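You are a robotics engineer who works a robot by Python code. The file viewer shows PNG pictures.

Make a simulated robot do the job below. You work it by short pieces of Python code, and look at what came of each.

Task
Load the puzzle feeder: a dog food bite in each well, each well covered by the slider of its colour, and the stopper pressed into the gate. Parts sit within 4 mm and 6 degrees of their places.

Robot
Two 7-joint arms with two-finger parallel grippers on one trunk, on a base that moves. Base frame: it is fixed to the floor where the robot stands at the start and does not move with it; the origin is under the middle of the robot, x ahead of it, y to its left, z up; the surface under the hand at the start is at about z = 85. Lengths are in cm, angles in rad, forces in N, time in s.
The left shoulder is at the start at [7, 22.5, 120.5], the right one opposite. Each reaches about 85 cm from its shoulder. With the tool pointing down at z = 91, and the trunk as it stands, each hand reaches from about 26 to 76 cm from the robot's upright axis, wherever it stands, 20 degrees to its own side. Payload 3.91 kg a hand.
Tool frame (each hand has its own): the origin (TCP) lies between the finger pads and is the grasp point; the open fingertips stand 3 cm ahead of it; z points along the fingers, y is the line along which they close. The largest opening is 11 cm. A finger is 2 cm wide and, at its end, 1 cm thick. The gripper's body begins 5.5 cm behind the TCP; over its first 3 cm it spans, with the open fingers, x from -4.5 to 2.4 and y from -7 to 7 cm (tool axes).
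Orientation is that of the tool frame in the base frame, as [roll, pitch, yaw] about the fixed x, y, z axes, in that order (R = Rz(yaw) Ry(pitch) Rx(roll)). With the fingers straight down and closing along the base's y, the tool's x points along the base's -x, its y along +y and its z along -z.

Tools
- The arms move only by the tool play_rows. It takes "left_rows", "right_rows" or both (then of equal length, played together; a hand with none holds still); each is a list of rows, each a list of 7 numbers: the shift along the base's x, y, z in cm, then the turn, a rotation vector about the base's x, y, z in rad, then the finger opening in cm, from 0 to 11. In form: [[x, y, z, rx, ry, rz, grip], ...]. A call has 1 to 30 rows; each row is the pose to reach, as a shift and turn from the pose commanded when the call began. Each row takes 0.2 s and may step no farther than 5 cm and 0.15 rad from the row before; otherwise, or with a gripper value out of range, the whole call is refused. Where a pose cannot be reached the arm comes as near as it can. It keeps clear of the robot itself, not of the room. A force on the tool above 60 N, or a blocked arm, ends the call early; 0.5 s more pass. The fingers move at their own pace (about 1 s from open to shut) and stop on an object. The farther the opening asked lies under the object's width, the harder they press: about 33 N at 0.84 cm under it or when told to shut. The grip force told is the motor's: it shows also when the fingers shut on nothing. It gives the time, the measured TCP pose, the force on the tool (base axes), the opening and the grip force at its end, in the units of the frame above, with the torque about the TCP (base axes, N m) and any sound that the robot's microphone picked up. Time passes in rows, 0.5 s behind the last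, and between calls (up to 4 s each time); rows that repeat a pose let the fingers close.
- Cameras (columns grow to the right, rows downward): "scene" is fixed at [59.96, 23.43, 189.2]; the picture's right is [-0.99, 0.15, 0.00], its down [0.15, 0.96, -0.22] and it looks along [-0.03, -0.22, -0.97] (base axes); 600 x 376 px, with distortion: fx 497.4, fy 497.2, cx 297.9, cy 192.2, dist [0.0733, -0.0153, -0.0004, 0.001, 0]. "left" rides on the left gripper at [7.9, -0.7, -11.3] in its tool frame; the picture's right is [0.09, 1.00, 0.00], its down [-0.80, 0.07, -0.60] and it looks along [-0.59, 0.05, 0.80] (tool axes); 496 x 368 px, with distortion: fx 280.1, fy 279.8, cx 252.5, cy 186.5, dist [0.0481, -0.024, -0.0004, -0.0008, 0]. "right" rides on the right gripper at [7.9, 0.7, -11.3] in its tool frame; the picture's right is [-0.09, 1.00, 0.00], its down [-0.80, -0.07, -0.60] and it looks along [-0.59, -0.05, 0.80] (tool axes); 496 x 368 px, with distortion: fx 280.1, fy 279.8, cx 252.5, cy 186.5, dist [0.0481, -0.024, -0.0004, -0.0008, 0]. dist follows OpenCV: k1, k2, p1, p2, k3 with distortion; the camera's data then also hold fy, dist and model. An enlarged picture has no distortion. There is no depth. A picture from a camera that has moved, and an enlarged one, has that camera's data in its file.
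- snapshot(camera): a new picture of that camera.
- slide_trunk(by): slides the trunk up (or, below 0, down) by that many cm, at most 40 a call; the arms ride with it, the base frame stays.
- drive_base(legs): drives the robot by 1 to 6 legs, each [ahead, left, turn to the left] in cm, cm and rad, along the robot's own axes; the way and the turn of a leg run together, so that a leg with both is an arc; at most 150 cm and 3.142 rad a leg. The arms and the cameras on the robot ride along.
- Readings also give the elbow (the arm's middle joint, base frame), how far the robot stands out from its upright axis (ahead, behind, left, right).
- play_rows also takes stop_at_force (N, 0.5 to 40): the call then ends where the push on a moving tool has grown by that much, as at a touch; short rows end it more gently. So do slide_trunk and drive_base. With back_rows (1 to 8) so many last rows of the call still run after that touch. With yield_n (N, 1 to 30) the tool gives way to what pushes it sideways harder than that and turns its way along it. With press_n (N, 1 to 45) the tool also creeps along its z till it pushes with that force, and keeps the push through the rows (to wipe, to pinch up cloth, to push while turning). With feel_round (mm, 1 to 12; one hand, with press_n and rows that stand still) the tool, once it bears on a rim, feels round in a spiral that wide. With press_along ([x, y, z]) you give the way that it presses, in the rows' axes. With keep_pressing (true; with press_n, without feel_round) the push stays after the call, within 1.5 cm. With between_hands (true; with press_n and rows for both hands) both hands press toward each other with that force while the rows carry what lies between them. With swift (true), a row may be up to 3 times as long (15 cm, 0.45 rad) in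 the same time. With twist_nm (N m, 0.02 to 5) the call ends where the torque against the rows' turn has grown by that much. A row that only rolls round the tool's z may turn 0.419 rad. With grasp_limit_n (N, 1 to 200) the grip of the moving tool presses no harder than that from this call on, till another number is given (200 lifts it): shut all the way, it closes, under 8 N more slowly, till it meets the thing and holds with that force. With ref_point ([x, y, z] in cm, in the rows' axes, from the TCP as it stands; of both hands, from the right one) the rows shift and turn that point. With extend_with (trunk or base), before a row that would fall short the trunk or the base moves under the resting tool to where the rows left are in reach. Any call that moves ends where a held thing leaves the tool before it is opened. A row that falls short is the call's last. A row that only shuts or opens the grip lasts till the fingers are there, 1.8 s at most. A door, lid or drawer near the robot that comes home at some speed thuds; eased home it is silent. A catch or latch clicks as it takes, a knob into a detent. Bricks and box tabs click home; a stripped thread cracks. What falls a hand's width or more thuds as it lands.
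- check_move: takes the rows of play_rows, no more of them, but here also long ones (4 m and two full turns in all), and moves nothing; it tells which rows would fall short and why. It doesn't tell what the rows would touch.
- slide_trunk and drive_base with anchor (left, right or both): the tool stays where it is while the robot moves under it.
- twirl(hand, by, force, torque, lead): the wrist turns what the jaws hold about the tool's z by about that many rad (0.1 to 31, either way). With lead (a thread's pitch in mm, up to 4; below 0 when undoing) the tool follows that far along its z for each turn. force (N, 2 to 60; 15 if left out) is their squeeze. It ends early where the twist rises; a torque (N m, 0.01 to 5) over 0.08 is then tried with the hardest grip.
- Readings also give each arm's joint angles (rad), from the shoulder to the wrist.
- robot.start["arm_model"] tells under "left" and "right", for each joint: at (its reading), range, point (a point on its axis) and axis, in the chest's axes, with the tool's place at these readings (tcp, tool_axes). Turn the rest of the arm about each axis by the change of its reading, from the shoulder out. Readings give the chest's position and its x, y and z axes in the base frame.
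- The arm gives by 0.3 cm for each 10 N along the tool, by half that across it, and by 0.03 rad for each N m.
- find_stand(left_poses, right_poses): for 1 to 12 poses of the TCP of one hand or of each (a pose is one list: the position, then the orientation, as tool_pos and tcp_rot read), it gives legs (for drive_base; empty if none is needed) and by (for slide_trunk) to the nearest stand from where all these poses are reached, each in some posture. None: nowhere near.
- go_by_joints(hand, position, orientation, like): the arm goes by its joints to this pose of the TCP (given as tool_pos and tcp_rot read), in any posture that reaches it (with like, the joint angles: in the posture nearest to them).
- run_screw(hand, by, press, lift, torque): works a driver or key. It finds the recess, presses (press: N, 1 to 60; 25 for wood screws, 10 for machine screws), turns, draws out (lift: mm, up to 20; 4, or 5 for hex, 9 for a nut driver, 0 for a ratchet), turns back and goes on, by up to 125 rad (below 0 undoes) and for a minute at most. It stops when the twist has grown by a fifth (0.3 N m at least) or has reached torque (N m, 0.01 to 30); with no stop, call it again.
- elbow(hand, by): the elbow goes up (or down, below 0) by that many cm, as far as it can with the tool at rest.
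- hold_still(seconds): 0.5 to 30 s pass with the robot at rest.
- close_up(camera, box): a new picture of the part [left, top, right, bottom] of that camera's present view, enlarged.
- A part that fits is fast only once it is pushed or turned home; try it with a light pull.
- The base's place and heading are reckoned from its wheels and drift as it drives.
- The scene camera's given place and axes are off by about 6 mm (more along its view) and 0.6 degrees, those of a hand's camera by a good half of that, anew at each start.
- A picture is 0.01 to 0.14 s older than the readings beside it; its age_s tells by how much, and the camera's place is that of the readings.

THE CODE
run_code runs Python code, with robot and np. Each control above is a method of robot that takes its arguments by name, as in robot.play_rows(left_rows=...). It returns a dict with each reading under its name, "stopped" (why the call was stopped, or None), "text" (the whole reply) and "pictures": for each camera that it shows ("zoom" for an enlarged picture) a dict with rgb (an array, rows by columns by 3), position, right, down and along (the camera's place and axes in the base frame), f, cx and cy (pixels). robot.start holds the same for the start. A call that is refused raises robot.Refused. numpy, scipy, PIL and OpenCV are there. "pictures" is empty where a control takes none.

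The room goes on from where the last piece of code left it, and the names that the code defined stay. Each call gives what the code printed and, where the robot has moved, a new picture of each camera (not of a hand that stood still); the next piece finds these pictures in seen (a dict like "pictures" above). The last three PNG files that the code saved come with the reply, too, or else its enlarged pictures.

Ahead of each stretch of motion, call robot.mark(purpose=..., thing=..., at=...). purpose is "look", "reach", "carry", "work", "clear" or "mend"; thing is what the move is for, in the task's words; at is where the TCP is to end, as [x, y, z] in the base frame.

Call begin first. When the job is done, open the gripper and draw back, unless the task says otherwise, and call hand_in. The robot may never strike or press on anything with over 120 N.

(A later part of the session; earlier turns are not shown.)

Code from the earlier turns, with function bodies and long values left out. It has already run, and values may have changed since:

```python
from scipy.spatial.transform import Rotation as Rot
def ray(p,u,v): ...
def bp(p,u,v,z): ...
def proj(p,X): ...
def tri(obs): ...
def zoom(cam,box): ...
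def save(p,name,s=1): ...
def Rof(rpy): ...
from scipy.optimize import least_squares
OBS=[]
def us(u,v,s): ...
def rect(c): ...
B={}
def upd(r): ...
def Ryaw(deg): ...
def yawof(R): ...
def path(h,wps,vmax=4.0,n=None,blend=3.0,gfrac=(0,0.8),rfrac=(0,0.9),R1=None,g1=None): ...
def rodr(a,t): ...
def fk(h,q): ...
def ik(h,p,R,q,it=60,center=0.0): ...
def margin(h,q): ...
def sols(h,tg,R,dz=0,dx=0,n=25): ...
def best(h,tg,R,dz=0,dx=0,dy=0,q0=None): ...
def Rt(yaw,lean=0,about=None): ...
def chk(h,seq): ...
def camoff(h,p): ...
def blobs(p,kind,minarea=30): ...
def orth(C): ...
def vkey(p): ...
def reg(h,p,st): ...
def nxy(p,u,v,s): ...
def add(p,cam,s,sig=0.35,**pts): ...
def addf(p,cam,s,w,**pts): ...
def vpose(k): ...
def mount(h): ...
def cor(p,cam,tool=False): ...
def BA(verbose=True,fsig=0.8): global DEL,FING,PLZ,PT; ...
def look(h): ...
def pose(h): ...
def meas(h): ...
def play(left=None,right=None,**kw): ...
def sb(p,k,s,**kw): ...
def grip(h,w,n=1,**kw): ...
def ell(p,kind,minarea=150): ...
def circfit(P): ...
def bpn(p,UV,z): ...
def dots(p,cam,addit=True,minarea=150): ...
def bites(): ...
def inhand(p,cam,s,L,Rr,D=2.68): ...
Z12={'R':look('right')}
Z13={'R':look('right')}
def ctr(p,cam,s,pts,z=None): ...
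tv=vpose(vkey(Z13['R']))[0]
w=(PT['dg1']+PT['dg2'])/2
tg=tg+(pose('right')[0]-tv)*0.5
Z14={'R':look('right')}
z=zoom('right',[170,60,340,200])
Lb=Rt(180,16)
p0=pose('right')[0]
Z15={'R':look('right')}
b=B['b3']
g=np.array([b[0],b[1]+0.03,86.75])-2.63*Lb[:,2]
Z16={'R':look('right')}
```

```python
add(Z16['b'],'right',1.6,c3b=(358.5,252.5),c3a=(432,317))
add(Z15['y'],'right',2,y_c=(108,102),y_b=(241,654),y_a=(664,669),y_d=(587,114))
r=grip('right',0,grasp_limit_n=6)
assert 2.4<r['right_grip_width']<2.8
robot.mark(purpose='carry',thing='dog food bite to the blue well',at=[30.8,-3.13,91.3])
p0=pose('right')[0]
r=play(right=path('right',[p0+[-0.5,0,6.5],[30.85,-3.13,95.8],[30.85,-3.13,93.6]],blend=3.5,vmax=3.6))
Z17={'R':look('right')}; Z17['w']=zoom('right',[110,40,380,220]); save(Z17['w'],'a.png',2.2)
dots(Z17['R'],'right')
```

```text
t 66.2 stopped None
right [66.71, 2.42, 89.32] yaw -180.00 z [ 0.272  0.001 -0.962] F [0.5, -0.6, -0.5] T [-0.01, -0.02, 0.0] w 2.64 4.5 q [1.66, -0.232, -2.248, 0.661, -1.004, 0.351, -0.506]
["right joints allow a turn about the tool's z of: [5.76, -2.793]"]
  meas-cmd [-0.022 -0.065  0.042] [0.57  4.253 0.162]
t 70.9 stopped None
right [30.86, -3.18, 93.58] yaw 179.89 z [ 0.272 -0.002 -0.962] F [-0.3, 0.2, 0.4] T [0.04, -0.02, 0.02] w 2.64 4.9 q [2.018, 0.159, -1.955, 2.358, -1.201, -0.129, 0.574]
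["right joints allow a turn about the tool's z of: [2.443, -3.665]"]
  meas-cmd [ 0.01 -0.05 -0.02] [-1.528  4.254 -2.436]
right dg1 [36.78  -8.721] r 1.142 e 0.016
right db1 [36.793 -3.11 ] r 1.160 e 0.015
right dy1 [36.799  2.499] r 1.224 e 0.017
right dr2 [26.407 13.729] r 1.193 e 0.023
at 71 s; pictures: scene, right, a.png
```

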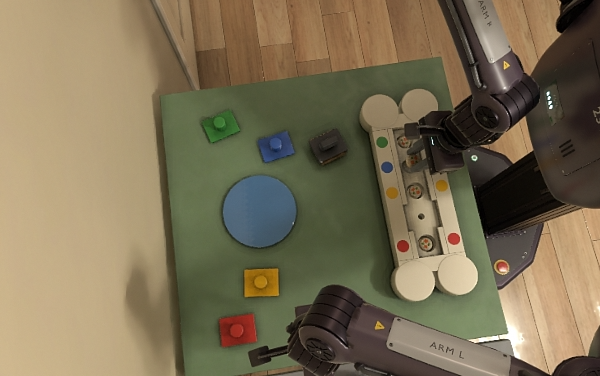

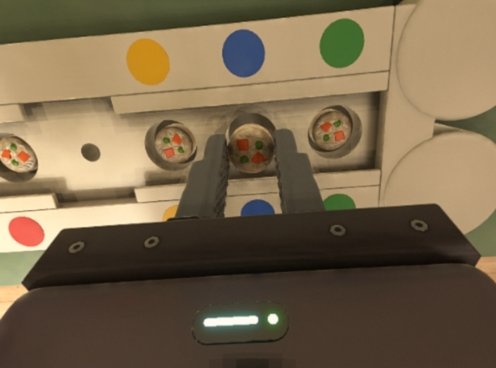

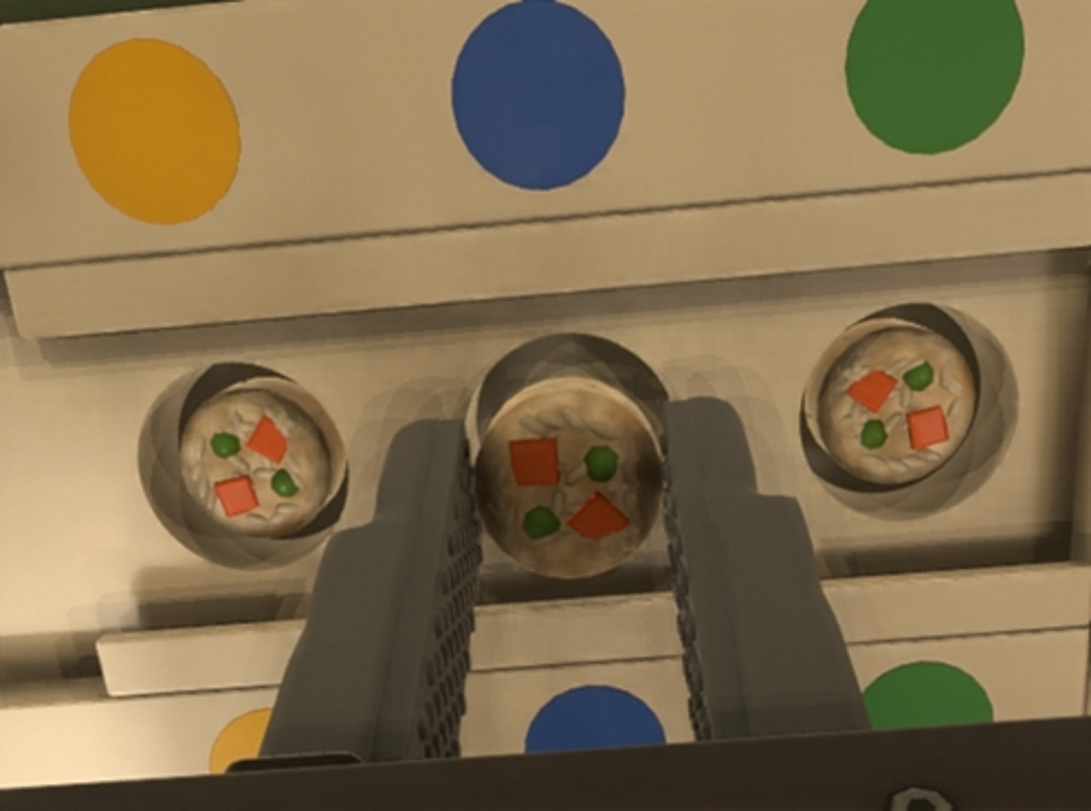

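```python
Z17['g']=zoom('right',[0,85,200,235]); save(Z17['g'],'b.png',2.4)
BA()
for n in PT:
    if n[0] in 'd' or n=='sock': print(n,PT[n])
tv,Rv=vpose(vkey(Z17['R'])); print(tv)
ih=bp(cor(Z17['w'],'right',True),*us((534+598)/2,(461+516)/2,2.2),2.2); print(ih, Rv@ih)
w=(PT['db1']+PT['db2'])/2
tg=np.array([w[0]-(Rv@ih)[0],w[1],PT['sock'][2]+3.5]); print(tg)
r=play(right=path('right',[tg],n=4),stop_at_force=6)
Z18={'R':look('right')}; Z18['w']=zoom('right',[170,60,340,200]); save(Z18['w'],'a.png',1.4)
```

```text
scene [-0.011 -0.03  -0.187] [10.982  2.618 -2.379] sd [0.313 0.322 0.148] [3.075 2.956 1.265]
left [-0.346  0.183 -0.514] [-2.193  9.618  1.772] sd [0.037 0.065 0.087] [2.072 1.805 1.336]
right [ 0.032  0.195 -0.151] [5.29  3.669 2.371] sd [0.036 0.065 0.088] [2.273 1.692 1.459]
finger [0.944 0.049 3.066] {'slider': (85.29, 0.11), 'knob': (87.53, 0.13), 'dots': (88.86, 0.1), 'stop': (86.9, 0.11), 'carrot': (87.2, 0.11)}
rms 0.396427451398779 finger rms 0.3317519289362991 last views [array([0.005, 0.066, 0.028]), array([-0.019, -0.042,  0.008]), array([-0.029, -0.024, -0.024])]
db1 [36.753 -3.132 88.866]
db2 [26.347 -3.138 88.858]
dg1 [36.749 -8.732 88.86 ]
dg2 [26.344 -8.726 88.854]
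dr1 [36.764 13.661 88.86 ]
dr2 [26.369 13.655 88.873]
dy1 [36.758  2.467 88.867]
dy2 [26.36   2.465 88.852]
sock [31.563  8.05  87.756]
[30.846 -3.173 93.591]
[ 0.204 -0.023  2.2  ] [ 0.796  0.018 -2.061]
[30.754 -3.135 91.256]
t 72.2 stopped None
right [30.91, -3.2, 91.26] yaw 179.89 z [ 0.273 -0.002 -0.962] F [-0.3, 0.5, 0.2] T [0.01, 0.01, -0.01] w 2.64 4.9 q [1.977, 0.124, -2.019, 2.332, -1.164, -0.197, 0.571]
["right joints allow a turn about the tool's z of: [2.443, -3.665]"]
  meas-cmd [ 0.156 -0.065  0.004] [-1.528  3.254 -2.437]
at 72 s; pictures: scene, right, b.png, a.png
```

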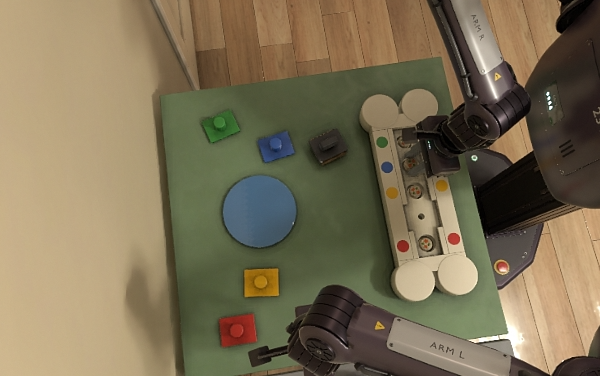

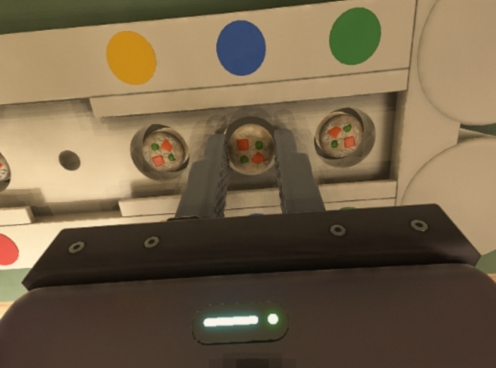

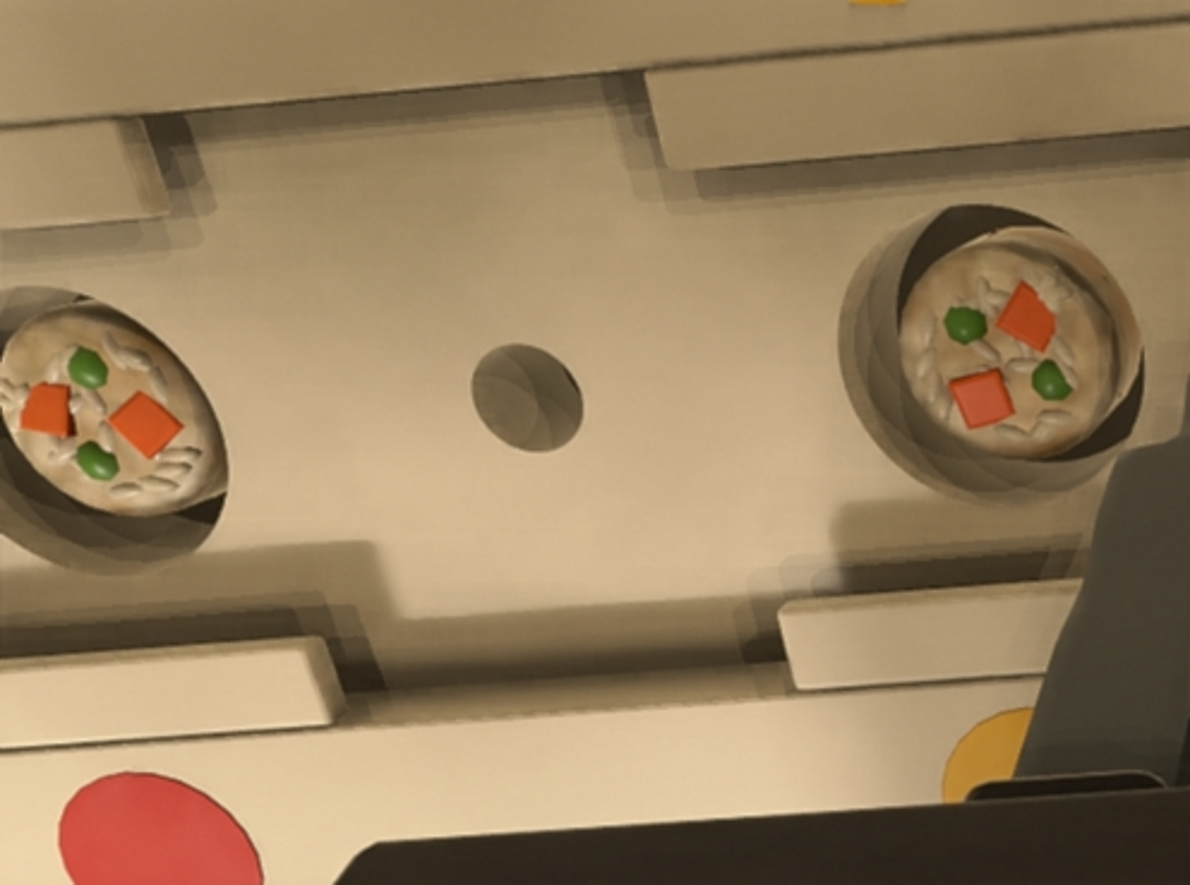

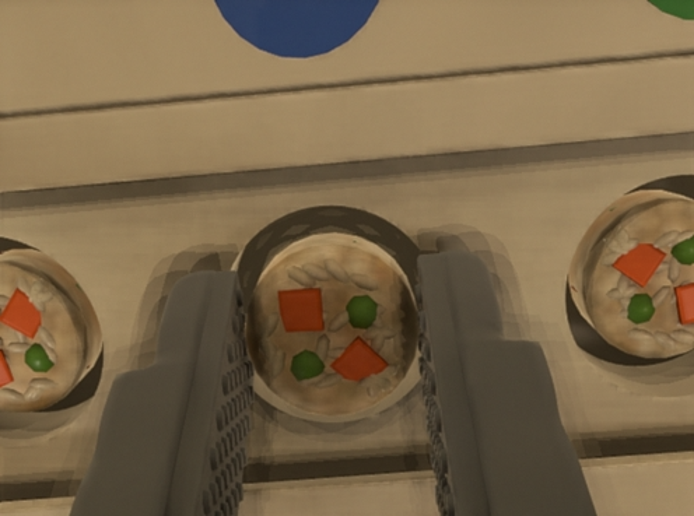

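```python
add(Z17['g'],'right',2.4,sock=(527,398),Ly1s=(644,72),Ly1i=(668,169),Ly2s=(797,690),Ly2i=(780,607))
dots(Z18['R'],'right')
robot.mark(purpose='clear',thing='dog food bite in the blue well',at=[30.8,-3.1,91.3])
r=grip('right',3.35)
look('right'); z=zoom('right',[170,60,340,200]); save(z,'a.png',1.2)
BA()
for c in 'gbyrs': print(c,rect(c),PT.get(c+'_k'))
print({n:PT[n] for n in PT if n[0]=='L'})
ce,_,_,a1,a2=rect('g'); yw=(a1+a2)/2; Rg=Rt(180+yw,16,yw); k=(ce+PT['g_k'])/2
g=np.array([k[0],k[1],PLZ['slider']+1.36])-2.19*Rg[:,2]; print(g,yw)
robot.mark(purpose='reach',thing='green slider',at=[float(x) for x in g])
p0=pose('right')[0]
rows=path('right',[[p0[0],p0[1],96],g+[-1.2,-0.3,7.2],g+[-0.6,-0.15,4.2]],R1=Rg,g1=4.6,rfrac=(0.2,0.8),gfrac=(0.25,0.6),blend=3.5,vmax=3.5)
r=play(right=rows)
Z19={'R':look('right')}; Z19['g']=zoom('right',[150,50,350,215]); save(Z19['g'],'b.png',2.4)
```

```text
right dg1 [36.823 -8.723] r 1.152 e 0.016
right db1 [36.833 -3.126] r 1.169 e 0.013
right dy1 [36.846  2.464] r 1.222 e 0.013
t 73.0 stopped None
right [30.88, -3.11, 91.3] yaw 179.89 z [ 0.272 -0.002 -0.962] F [0.1, 1.4, 0.8] T [0.01, 0.0, -0.02] w 3.33 0.1 q [1.976, 0.122, -2.021, 2.33, -1.164, -0.197, 0.569]
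["right joints allow a turn about the tool's z of: [2.443, -3.665]"]
  meas-cmd [0.126 0.025 0.044] [-1.528  4.254 -2.436]
scene [-0.016 -0.029 -0.194] [11.045  2.622 -2.464] sd [0.312 0.322 0.147] [3.074 2.951 1.245]
left [-0.343  0.181 -0.533] [-2.887  9.507  1.585] sd [0.037 0.063 0.085] [2.052 1.789 1.327]
right [ 0.032  0.211 -0.164] [5.563 3.633 2.389] sd [0.036 0.063 0.086] [2.252 1.668 1.426]
finger [0.944 0.049 3.049] {'slider': (85.31, 0.11), 'knob': (87.55, 0.13), 'dots': (88.87, 0.1), 'stop': (86.92, 0.11), 'carrot': (87.23, 0.11)}
rms 0.40489369561089206 finger rms 0.3294240116086081 last views [array([-0.011, -0.014, -0.035]), array([-0.065, -0.001,  0.011]), array([0., 0., 0.])]
g (array([ 70.59 , -18.873,  85.308]), np.float64(6.8278238669175755), np.float64(5.417324926507982), np.float64(15.902060352785776), np.float64(16.45369276117627)) [ 70.611 -18.921  87.552]
b (array([ 59.147, -12.348,  85.308]), np.float64(6.895747638546469), np.float64(5.411250494643088), np.float64(10.315256607198863), np.float64(10.180623328140793)) [ 59.189 -12.359  87.55 ]
y (array([66.204, 16.339, 85.309]), np.float64(6.9373854994890705), np.float64(5.478482213140319), np.float64(-6.956120420552562), np.float64(-6.2518776460620025)) [66.235 16.339 87.555]
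r (array([72.085, 24.918, 85.307]), np.float64(6.941338074317299), np.float64(5.435237772812275), np.float64(0.12655151299016668), np.float64(-0.1591641154525445)) [72.073 24.915 87.551]
s (array([ 47.889, -10.433,  86.92 ]), np.float64(6.826718039974556), np.float64(5.382256755244505), np.float64(17.500052096682534), np.float64(17.296031099976965)) None
{'Lr1i': array([34.103, 10.909, 88.869]), 'Lr1s': array([35.105, 10.923, 88.865]), 'Ly1i': array([34.094,  5.153, 88.892]), 'Ly1s': array([35.072,  5.22 , 88.774]), 'Ly2i': array([29.103,  5.188, 88.781]), 'Ly2s': array([28.05 ,  5.158, 88.878])}
[ 70.021 -19.065  88.773] 16.177876556981023
t 77.6 stopped None
right [69.45, -19.27, 92.98] yaw -163.96 z [ 0.266  0.076 -0.961] F [0.2, 0.6, 0.2] T [0.01, -0.01, 0.02] w 4.52 0.1 q [1.812, 0.333, -2.241, 1.007, -0.899, 0.368, -1.037]
["right joints allow a turn about the tool's z of: [4.712, -2.094]"]
  meas-cmd [ 0.029 -0.055  0.007] [-0.169 -0.827 -2.47 ]
at 78 s; pictures: scene, right, a.png, b.png
```

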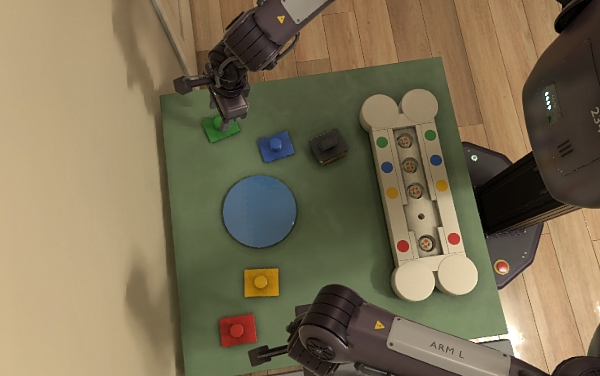

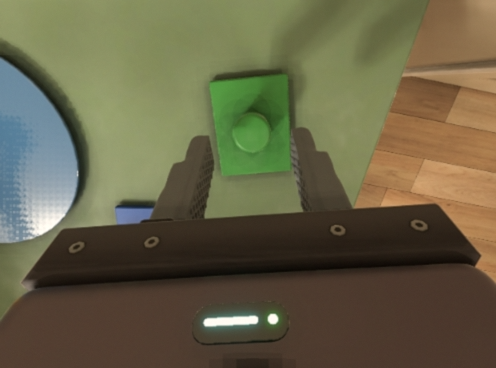

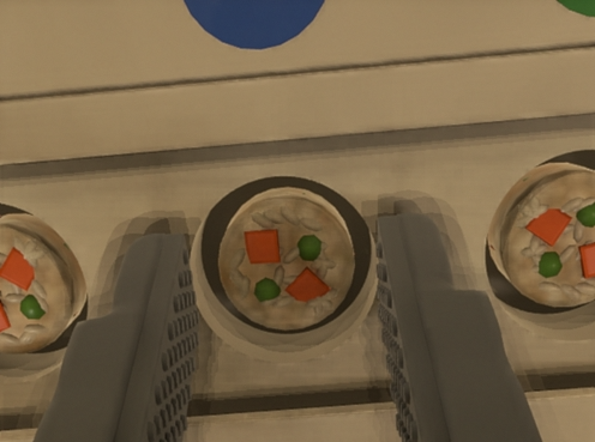

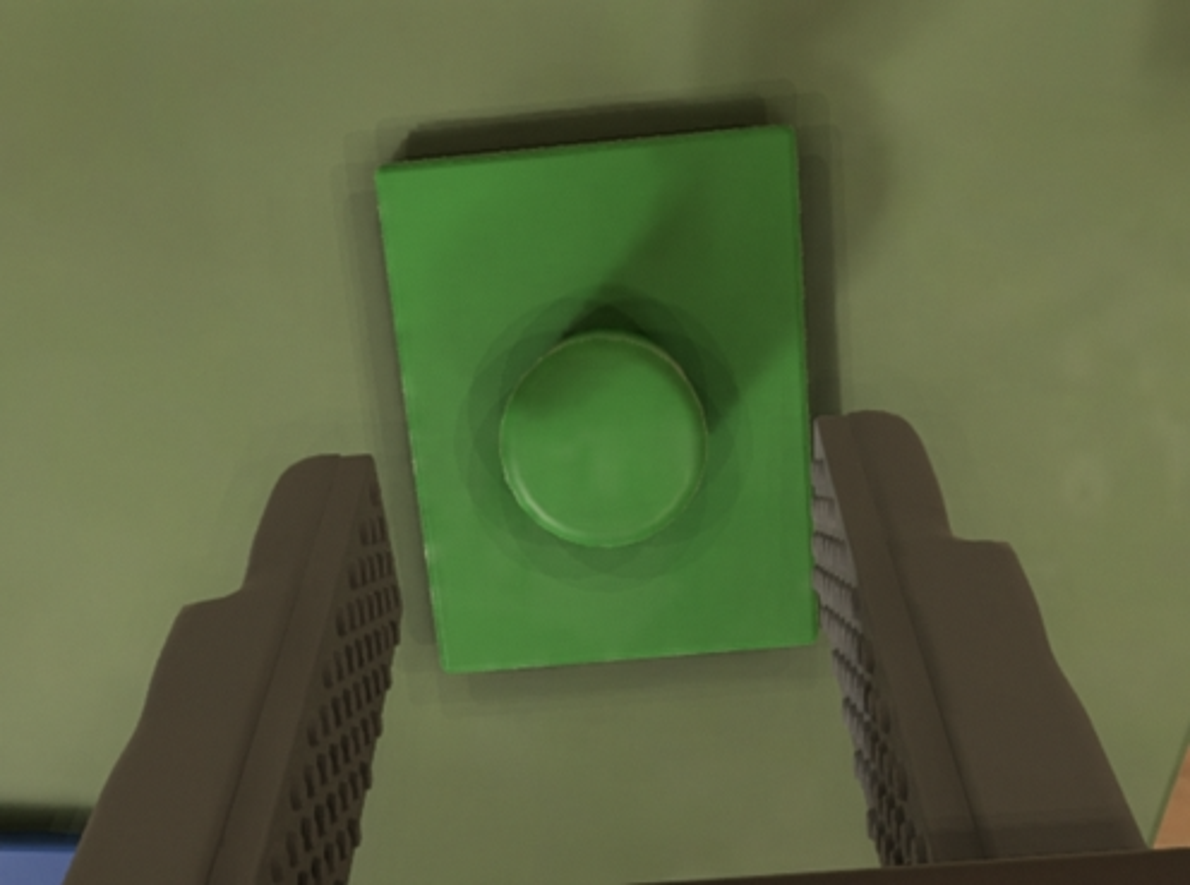

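```python
def quad(p,cam,s,pts,z,tool=False):
    q=cor(p,cam,tool); c,d,a,b=[bp(q,*us(u,v,s),z) for u,v in pts]
    ex=(d-a+c-b)/2; ey=(b-a+c-d)/2
    print('centre',(a+b+c+d)/4,'size %.3f %.3f'%(np.linalg.norm(ex),np.linalg.norm(ey)),'yaw %.2f %.2f'%(np.degrees(np.arctan2(ex[1],ex[0])),np.degrees(np.arctan2(-ey[0],ey[1]))))
    return (a+b+c+d)/4,(np.degrees(np.arctan2(ex[1],ex[0]))+np.degrees(np.arctan2(-ey[0],ey[1])))/2
pts=[(375,168),(795,126),(818,643),(443,674)]
quad(Z19['g'],'right',2.4,pts,PLZ['slider']-0.04)
add(Z19['g'],'right',2.4,g_c=(376,170),g_d=(794,128),g_a=(817,642),g_b=(444,673),g_k=(603.5,441))
BA()
ce,yw=quad(Z19['g'],'right',2.4,pts,PLZ['slider']-0.04); print(PT['g_k'],vpose(vkey(Z19['R']))[0])
Rg=Rt(180+yw,16,yw); g=np.array([ce[0],ce[1],PLZ['slider']+1.38])-2.19*Rg[:,2]; print(g)
r=play(right=path('right',[g],R1=Rg,n=6,g1=4.0))
Z20={'R':look('right')}; Z20['g']=zoom('right',[150,50,350,215]); save(Z20['g'],'b.png',2)
```

```text
centre [ 70.621 -18.891  85.268] size 6.951 5.460 yaw 16.32 16.46
scene [ 0.005  0.012 -0.215] [11.451  2.387 -2.601] sd [0.299 0.315 0.136] [2.992 2.809 1.148]
left [-0.341  0.184 -0.541] [-2.925  9.415  1.513] sd [0.036 0.062 0.083] [2.048 1.757 1.302]
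right [ 0.034  0.213 -0.169] [5.493 3.53  2.39 ] sd [0.036 0.062 0.085] [2.224 1.648 1.387]
finger [0.944 0.049 3.044] {'slider': (85.32, 0.11), 'knob': (87.57, 0.12), 'dots': (88.87, 0.1), 'stop': (86.93, 0.11), 'carrot': (87.24, 0.11)}
rms 0.4062608650163818 finger rms 0.3305857446470185 last views [array([-0.062, -0.003,  0.013]), array([ 0., -0.,  0.]), array([-0.023,  0.002, -0.015])]
centre [ 70.598 -18.889  85.276] size 6.945 5.456 yaw 16.31 16.45
[ 70.65  -18.875  87.568] [ 69.443 -19.203  92.945]
[ 70.019 -19.059  88.802]
t 80.6 stopped None
right [70.0, -19.05, 88.91] yaw -163.38 z [ 0.261  0.074 -0.962] F [-0.3, -0.2, -0.1] T [-0.01, 0.03, -0.01] w 3.96 0.0 q [1.696, 0.298, -2.204, 0.899, -0.878, 0.337, -1.094]
["right joints allow a turn about the tool's z of: [6.283, -2.094]"]
  meas-cmd [-0.019  0.009  0.108] [-4.521  3.096  3.132]
at 81 s; pictures: scene, right, b.png
```

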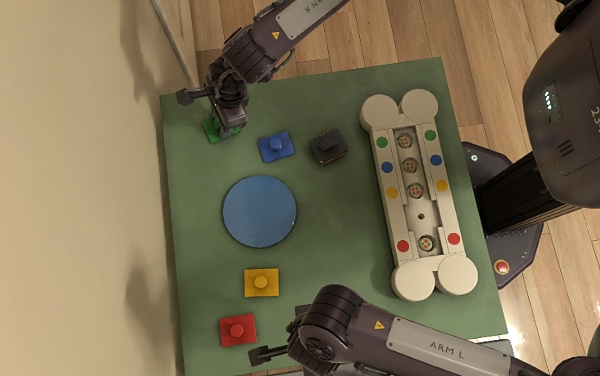

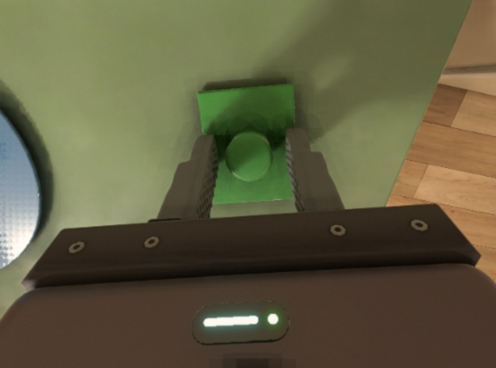

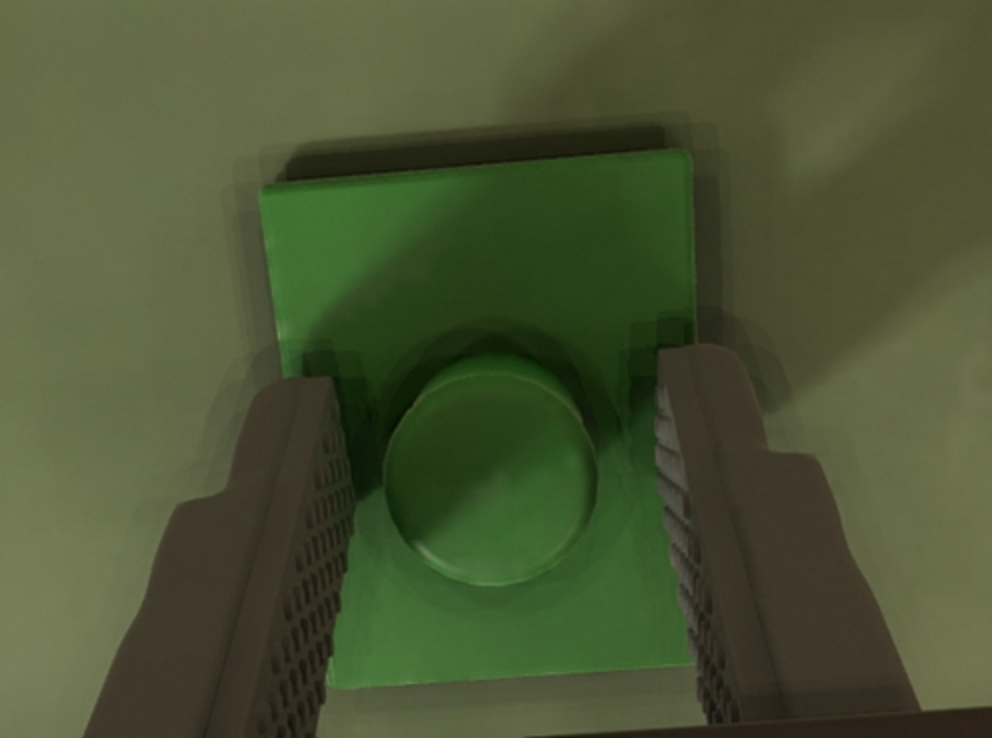

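```python
add(Z20['g'],'right',2,g_c=(260,190),g_d=(692,151),g_k=(491,478))
r=grip('right',0,grasp_limit_n=25)
Z21={'R':look('right')}; Z21['g']=zoom('right',[170,70,330,212]); save(Z21['g'],'b.png',2.4)
```

```text
t 81.7 stopped None
right [70.02, -19.04, 88.96] yaw -163.73 z [ 0.262  0.073 -0.962] F [1.8, 0.7, 1.9] T [-0.01, -0.03, 0.03] w 2.42 22.9 q [1.695, 0.297, -2.204, 0.894, -0.881, 0.339, -1.091]
["right joints allow a turn about the tool's z of: [6.283, -2.094]"]
  meas-cmd [0.001 0.019 0.158] [-4.512  3.11  -2.868]
at 82 s; pictures: scene, right, b.png
```

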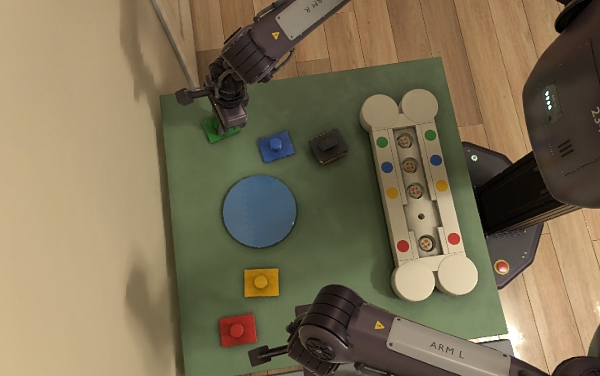

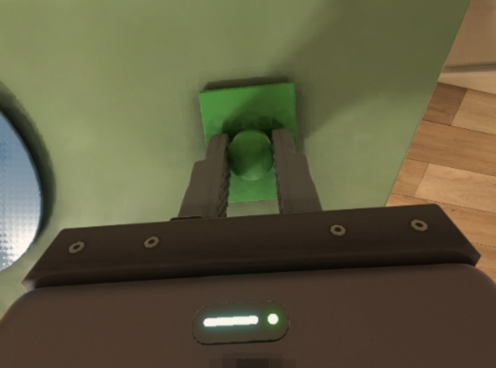

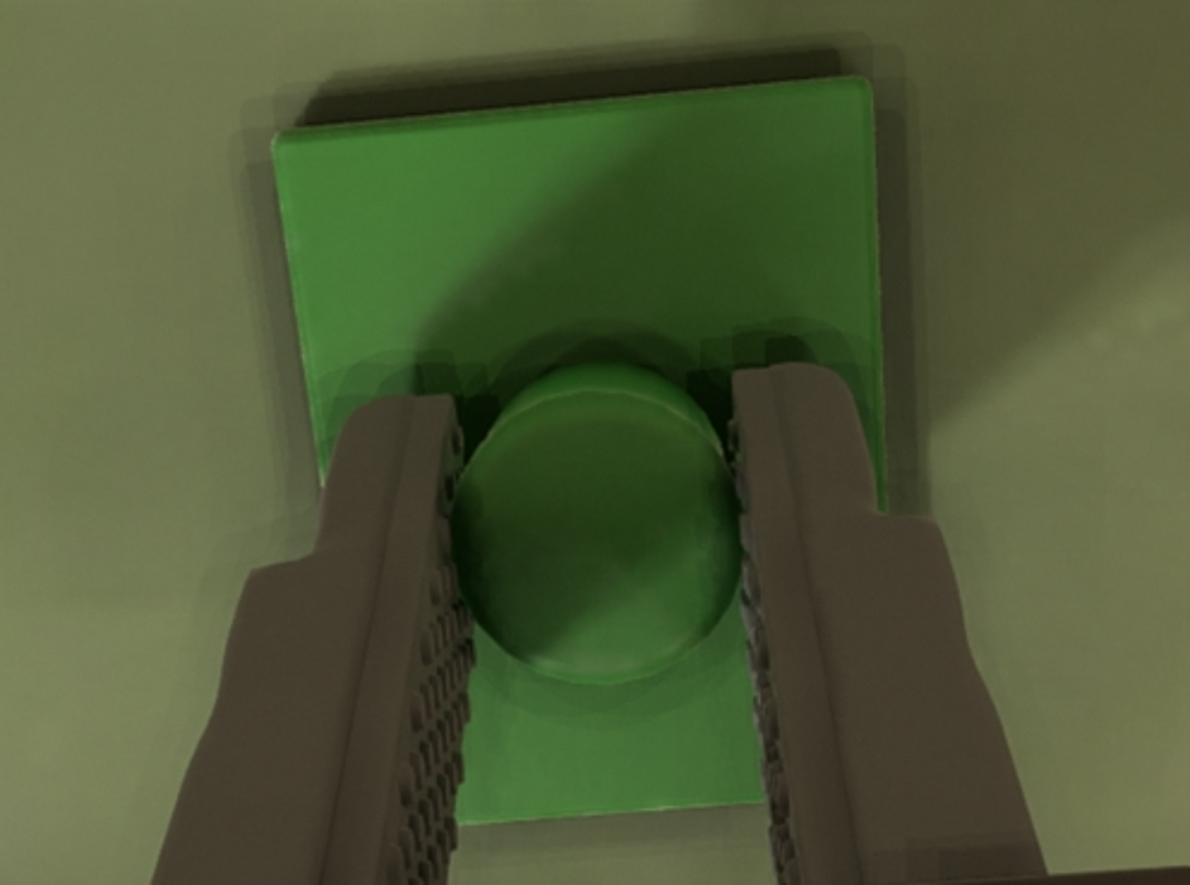

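```python
def fitrect(P,verbose=True):
    """P: dict edge -> Nx2 points in a level plane; edges xp,xm,yp,ym"""
    allp=np.vstack(list(P.values())); c0=allp.mean(0)
    def res(x):
        R=np.array([[np.cos(x[2]),np.sin(x[2])],[-np.sin(x[2]),np.cos(x[2])]]); out=[]
        for k,p in P.items():
            q=(np.array(p)-x[:2])@R.T; i=0 if k[0]=='x' else 1; out+=list(q[:,i]-(1 if k[1]=='p' else -1)*x[3+i]/2)
        return np.r_[out,(x[3]-6.9)*1e-3,(x[4]-5.5)*1e-3]
    s=least_squares(res,np.r_[c0,0,6.9,5.4]); x=s.x
    if verbose: print('rect c',x[:2],'yaw %.2f L %.3f W %.3f maxres %.3f'%(np.degrees(x[2]),x[3],x[4],np.abs(s.fun).max()))
    return x
def edges(p,cam,s,z,**E):
    q=cor(p,cam); return {k:bpn(q,[us(u,v,s) for u,v in e],z)[:,:2] for k,e in E.items()}
zs=PLZ['slider']-0.05
x=fitrect(edges(Z21['g'],'right',2.4,zs,xp=[(290,133),(570,104.5),(855,77)],yp=[(272,155),(321,484)],ym=[(874,97),(888,508)],xm=[(462,825),(762,802)]))
tv,Rv=vpose(vkey(Z21['R']))
HELD=dict(t=Rv.T@(np.r_[x[:2],PLZ['slider']]-tv),R=Rv.T@Rot.from_euler('z',x[2]).as_matrix()); print(HELD)
def tcp_for(c,yaw_deg):
    R=Rot.from_euler('z',np.radians(yaw_deg)).as_matrix()@HELD['R'].T; return np.array(c)-R@HELD['t'],R
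GATE=np.array([31.56,8.06]); FY=np.degrees(np.arctan2(-(PT['dr1'][0]+PT['dr2'][0]-PT['dg1'][0]-PT['dg2'][0]),(PT['dr1'][1]+PT['dr2'][1]-PT['dg1'][1]-PT['dg2'][1]))); print(FY)
tg,Rg=tcp_for([*GATE,PLZ['dots']+2.0],FY); print(tg)
robot.mark(purpose='carry',thing='green slider to the gate',at=[float(tg[0]),float(tg[1]),91.8])
p0=pose('right')[0]
r=play(right=path('right',[p0+[-0.8,0,7.5],[tg[0],tg[1],96.8],tg],R1=Rg,rfrac=(0.15,0.85),blend=4,vmax=3.6))
Z22={'R':look('right')}; Z22['g']=zoom('right',[150,60,350,215]); save(Z22['g'],'b.png',2.4)
dots(Z22['R'],'right')
```

```text
rect c [ 70.629 -18.893] yaw 16.59 L 7.026 W 5.534 maxres 0.008
{'t': array([-0.412, -0.013,  3.649]), 'R': array([[ 0.962, -0.005,  0.271],
       [-0.006, -1.   ,  0.003],
       [ 0.271, -0.005, -0.962]])}
-0.061035795200167185
[30.967  8.062 94.497]
t 87.3 stopped None
right [30.9, 8.11, 94.47] yaw 179.66 z [ 0.272 -0.009 -0.962] F [0.4, 0.3, -0.6] T [-0.01, 0.01, 0.02] w 2.4 22.4 q [2.021, -0.185, -1.854, 2.021, -1.223, 0.021, 0.621]
["right joints allow a turn about the tool's z of: [2.443, -1.92]"]
  meas-cmd [-0.067  0.048 -0.027] [-4.244 -1.103 -1.037]
right db1 [36.693 -3.045] r 1.150 e 0.016
right dy1 [36.7    2.541] r 1.215 e 0.014
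right dr1 [36.707 13.725] r 1.190 e 0.015
at 87 s; pictures: scene, right, b.png
```

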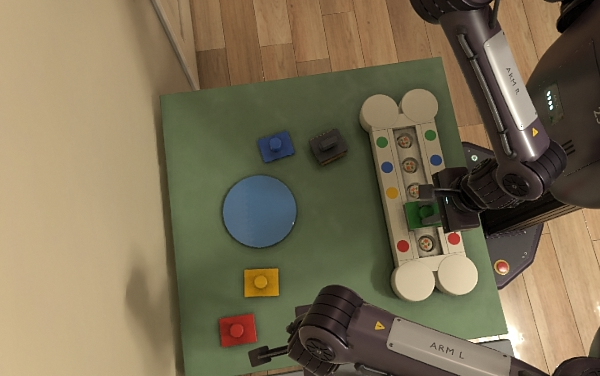

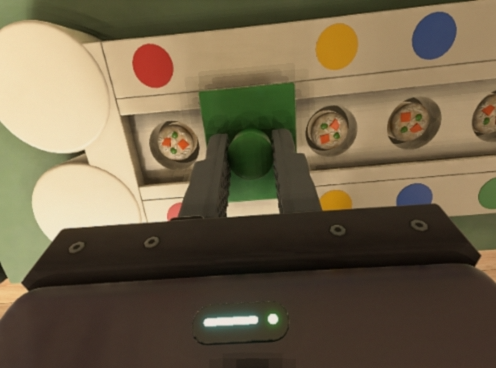

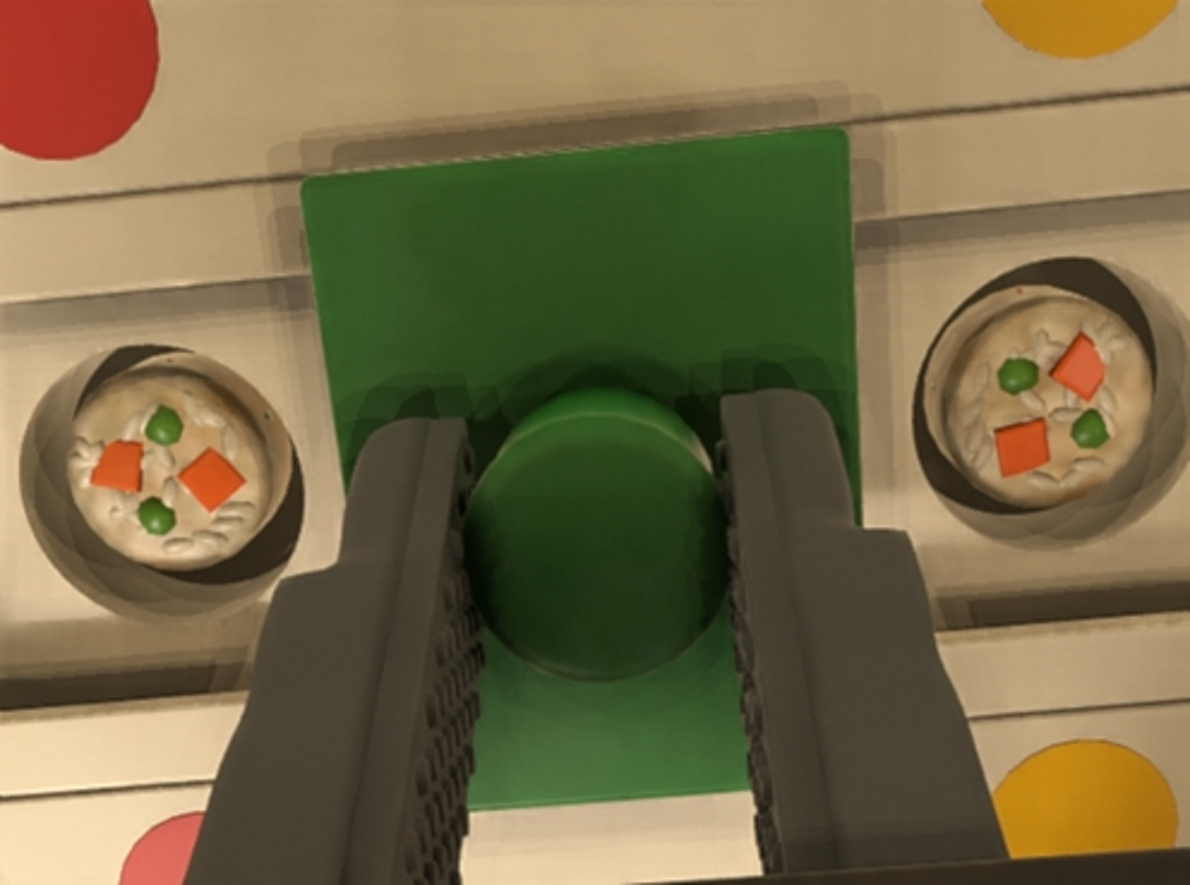

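```python
BA()
def slider_in_view(p,cam,s,E,W0=5.44,L0=6.92):
    """slider edges on a plane parallel to the held plane, its depth set by the known size; returns world centre and yaw"""
    tv,Rv=vpose(vkey(p)); q=cor(p,cam); Rs=Rv@HELD['R']; c0=tv+Rv@HELD['t']
    q2=dict(q); q2['position']=Rs.T@(q['position']-c0)
    for k in ('right','down','along'): q2[k]=Rs.T@q[k]
    def f(z,v=False): return fitrect({k:bpn(q2,[us(u,v_,s) for u,v_ in e],z)[:,:2] for k,e in E.items()},v)
    x=f(-0.05); sc=(x[3]/L0+x[4]/W0)/2; dz=(q2['position'][2]+0.05)*(1-1/sc); print('size scale',sc,'dz',dz,'L/W',x[3]/x[4])
    out=[]
    for z in (0,dz):
        x=f(z-0.05,True); c=c0+Rs@np.r_[x[:2],z]; Rw=Rs@Rot.from_euler('z',x[2]).as_matrix(); yw=np.degrees(np.arctan2(Rw[1,0],Rw[0,0])); print('  world',c,'yaw %.2f'%yw,'normal',Rw[:,2]); out.append((c,Rw))
    return out
def seams(p,cam,s,xp,xm):
    q=cor(p,cam); z=PLZ['dots']-0.02; A=bpn(q,[us(u,v,s) for u,v in xp],z); Bm=bpn(q,[us(u,v,s) for u,v in xm],z)
    fa=np.polyfit(A[:,1]-8.06,A[:,0],1); fb=np.polyfit(Bm[:,1]-8.06,Bm[:,0],1)
    print('seams x %.3f %.3f mid %.3f width %.3f yaw %.2f %.2f'%(fa[1],fb[1],(fa[1]+fb[1])/2,fa[1]-fb[1],-np.degrees(fa[0]),-np.degrees(fb[0])))
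    return (fa[1]+fb[1])/2,-np.degrees(fa[0]+fb[0])/2
o=slider_in_view(Z22['g'],'right',2.4,dict(xp=[(318,178),(835,128)],yp=[(301,192),(346,497)],ym=[(848,142),(861,522)],xm=[(472,811),(750,791)]))
seams(Z22['g'],'right',2.4,[(0,208),(290,179),(870,118),(1189,88)],[(0,797),(200,783),(975,718),(1189,703)])
dots(Z22['R'],'right',False); print(vpose(vkey(Z22['R']))[0],pose('right')[0])
Z22['e']=zoom('right',[185,70,310,125]); save(Z22['e'],'a.png',2.4)
```

```text
scene [-0.015  0.007 -0.214] [11.322  2.605 -2.549] sd [0.295 0.313 0.132] [2.965 2.762 1.084]
left [-0.345  0.175 -0.531] [-3.044  9.579  1.538] sd [0.036 0.062 0.082] [2.03  1.729 1.279]
right [ 0.031  0.205 -0.163] [5.47  3.821 2.252] sd [0.035 0.061 0.084] [2.168 1.581 1.311]
finger [0.945 0.05  3.057] {'slider': (85.31, 0.11), 'knob': (87.56, 0.12), 'dots': (88.86, 0.09), 'stop': (86.92, 0.11), 'carrot': (87.22, 0.11)}
rms 0.4025244515786762 finger rms 0.32788938588117683 last views [array([ 0.007, -0.033, -0.033]), array([ 0., -0.,  0.]), array([ 0.054, -0.064,  0.019])]
size scale 1.0080885633350287 dz 0.1359063554151629 L/W 1.2786108431866396
rect c [0.009 0.001] yaw -0.11 L 6.994 W 5.470 maxres 0.006
  world [31.575  8.038 90.807] yaw -0.28 normal [-0.002  0.005  1.   ]
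rect c [ 0.04  -0.005] yaw -0.11 L 6.938 W 5.426 maxres 0.006
  world [31.605  8.033 90.943] yaw -0.28 normal [-0.002  0.005  1.   ]
seams x 35.085 27.978 mid 31.531 width 7.108 yaw 0.11 -0.17
right db1 [36.759 -3.13 ] r 1.153 e 0.016
right dy1 [36.764  2.467] r 1.217 e 0.014
right dr1 [36.767 13.669] r 1.192 e 0.015
[30.966  8.059 94.429] [30.967  8.062 94.497]
at 87 s; pictures: a.png
```

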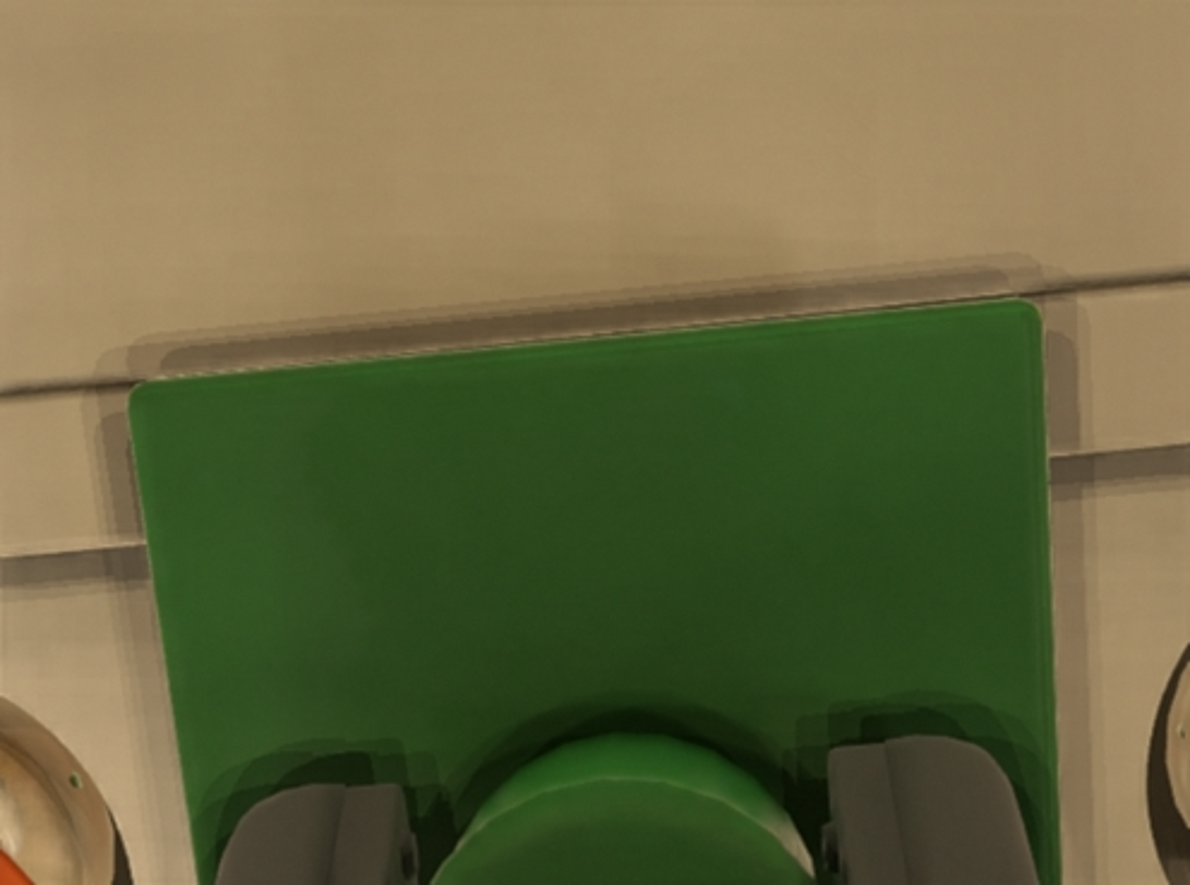

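```python
def nudge(h,d,rv=(0,0,0),n=3,about=None,**kw):
    p0,R0=pose(h); Rr=Rot.from_rotvec(rv).as_matrix(); d=np.array(d,float)
    if about is not None: a=np.array(about); d=d+(Rr@(-a)+a)
    return play(**{h:path(h,[p0+d],R1=Rr@R0,n=n,rfrac=(0,1))},**kw)
r=nudge('right',[-0.07,0.03,-1.35],rv=(0.003,0,np.radians(0.25)),n=4,about=pose('right')[1]@HELD['t'],stop_at_force=4)
Z23={'R':look('right')}; Z23['g']=zoom('right',[150,60,350,215]); save(Z23['g'],'b.png',2.4)
dots(Z23['R'],'right'); BA(False)
```

```text
t 88.6 stopped None
right [30.94, 8.05, 93.21] yaw -179.89 z [ 0.273  0.001 -0.962] F [-0.1, -0.1, -1.0] T [0.0, 0.0, -0.02] w 2.4 22.5 q [1.995, -0.194, -1.885, 2.019, -1.201, -0.017, 0.616]
["right joints allow a turn about the tool's z of: [2.443, -1.571]"]
  meas-cmd [ 0.043 -0.029  0.063] [ 0.64  -1.143  4.824]
right db1 [36.829 -3.081] r 1.161 e 0.015
right dy1 [36.823  2.539] r 1.228 e 0.014
right dr1 [36.816 13.789] r 1.204 e 0.014
at 89 s; pictures: scene, right, b.png
```

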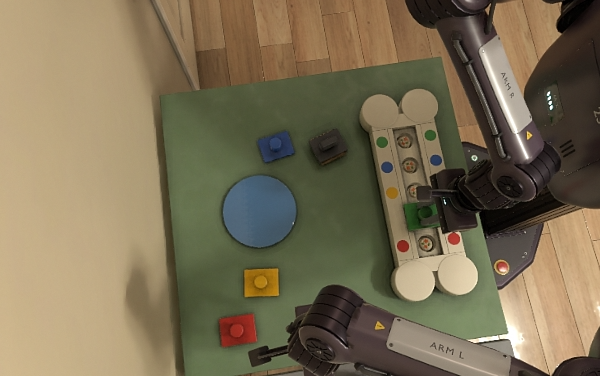

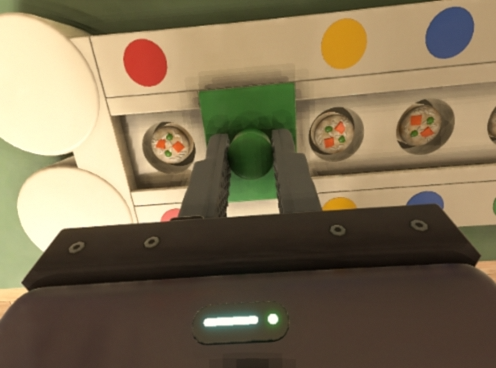

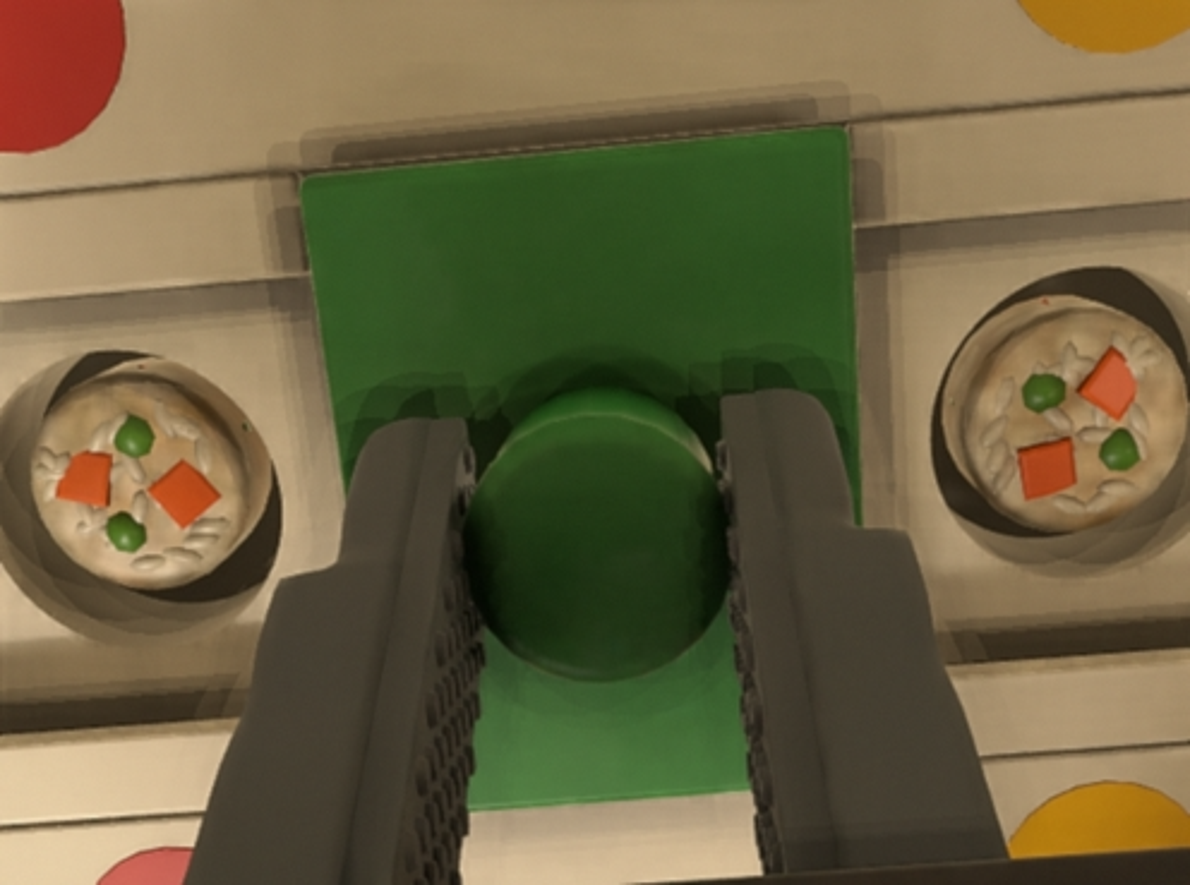

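```python
Eg=dict(xp=[(318,177),(835,127)],yp=[(301,192),(346,497)],ym=[(848,142),(861,522)],xm=[(472,811),(750,791)])
o=slider_in_view(Z23['g'],'right',2.4,Eg)
seams(Z23['g'],'right',2.4,[(0,198),(290,173),(870,120),(1189,91)],[(0,826),(195,813),(985,756),(1189,743)])
dots(Z23['R'],'right',False); print(vpose(vkey(Z23['R']))[0],pose('right')[0])
Z23['e']=zoom('right',[185,70,310,125]); save(Z23['e'],'a.png',2.4)
```

```text
size scale 1.0092138781855313 dz 0.15470889948693886 L/W 1.280318064162995
rect c [ 0.009 -0.001] yaw -0.13 L 7.006 W 5.472 maxres 0.006
  world [31.538  8.023 89.525] yaw 0.22 normal [-0.001 -0.004  1.   ]
rect c [ 0.043 -0.007] yaw -0.13 L 6.942 W 5.422 maxres 0.006
  world [31.572  8.016 89.68 ] yaw 0.22 normal [-0.001 -0.004  1.   ]
seams x 35.086 27.996 mid 31.541 width 7.090 yaw -0.00 -0.03
right db1 [36.768 -3.128] r 1.157 e 0.015
right dy1 [36.767  2.473] r 1.223 e 0.014
right dr1 [36.771 13.685] r 1.200 e 0.014
[30.93   8.008 93.148] [30.897  8.079 93.147]
at 89 s; pictures: a.png
```

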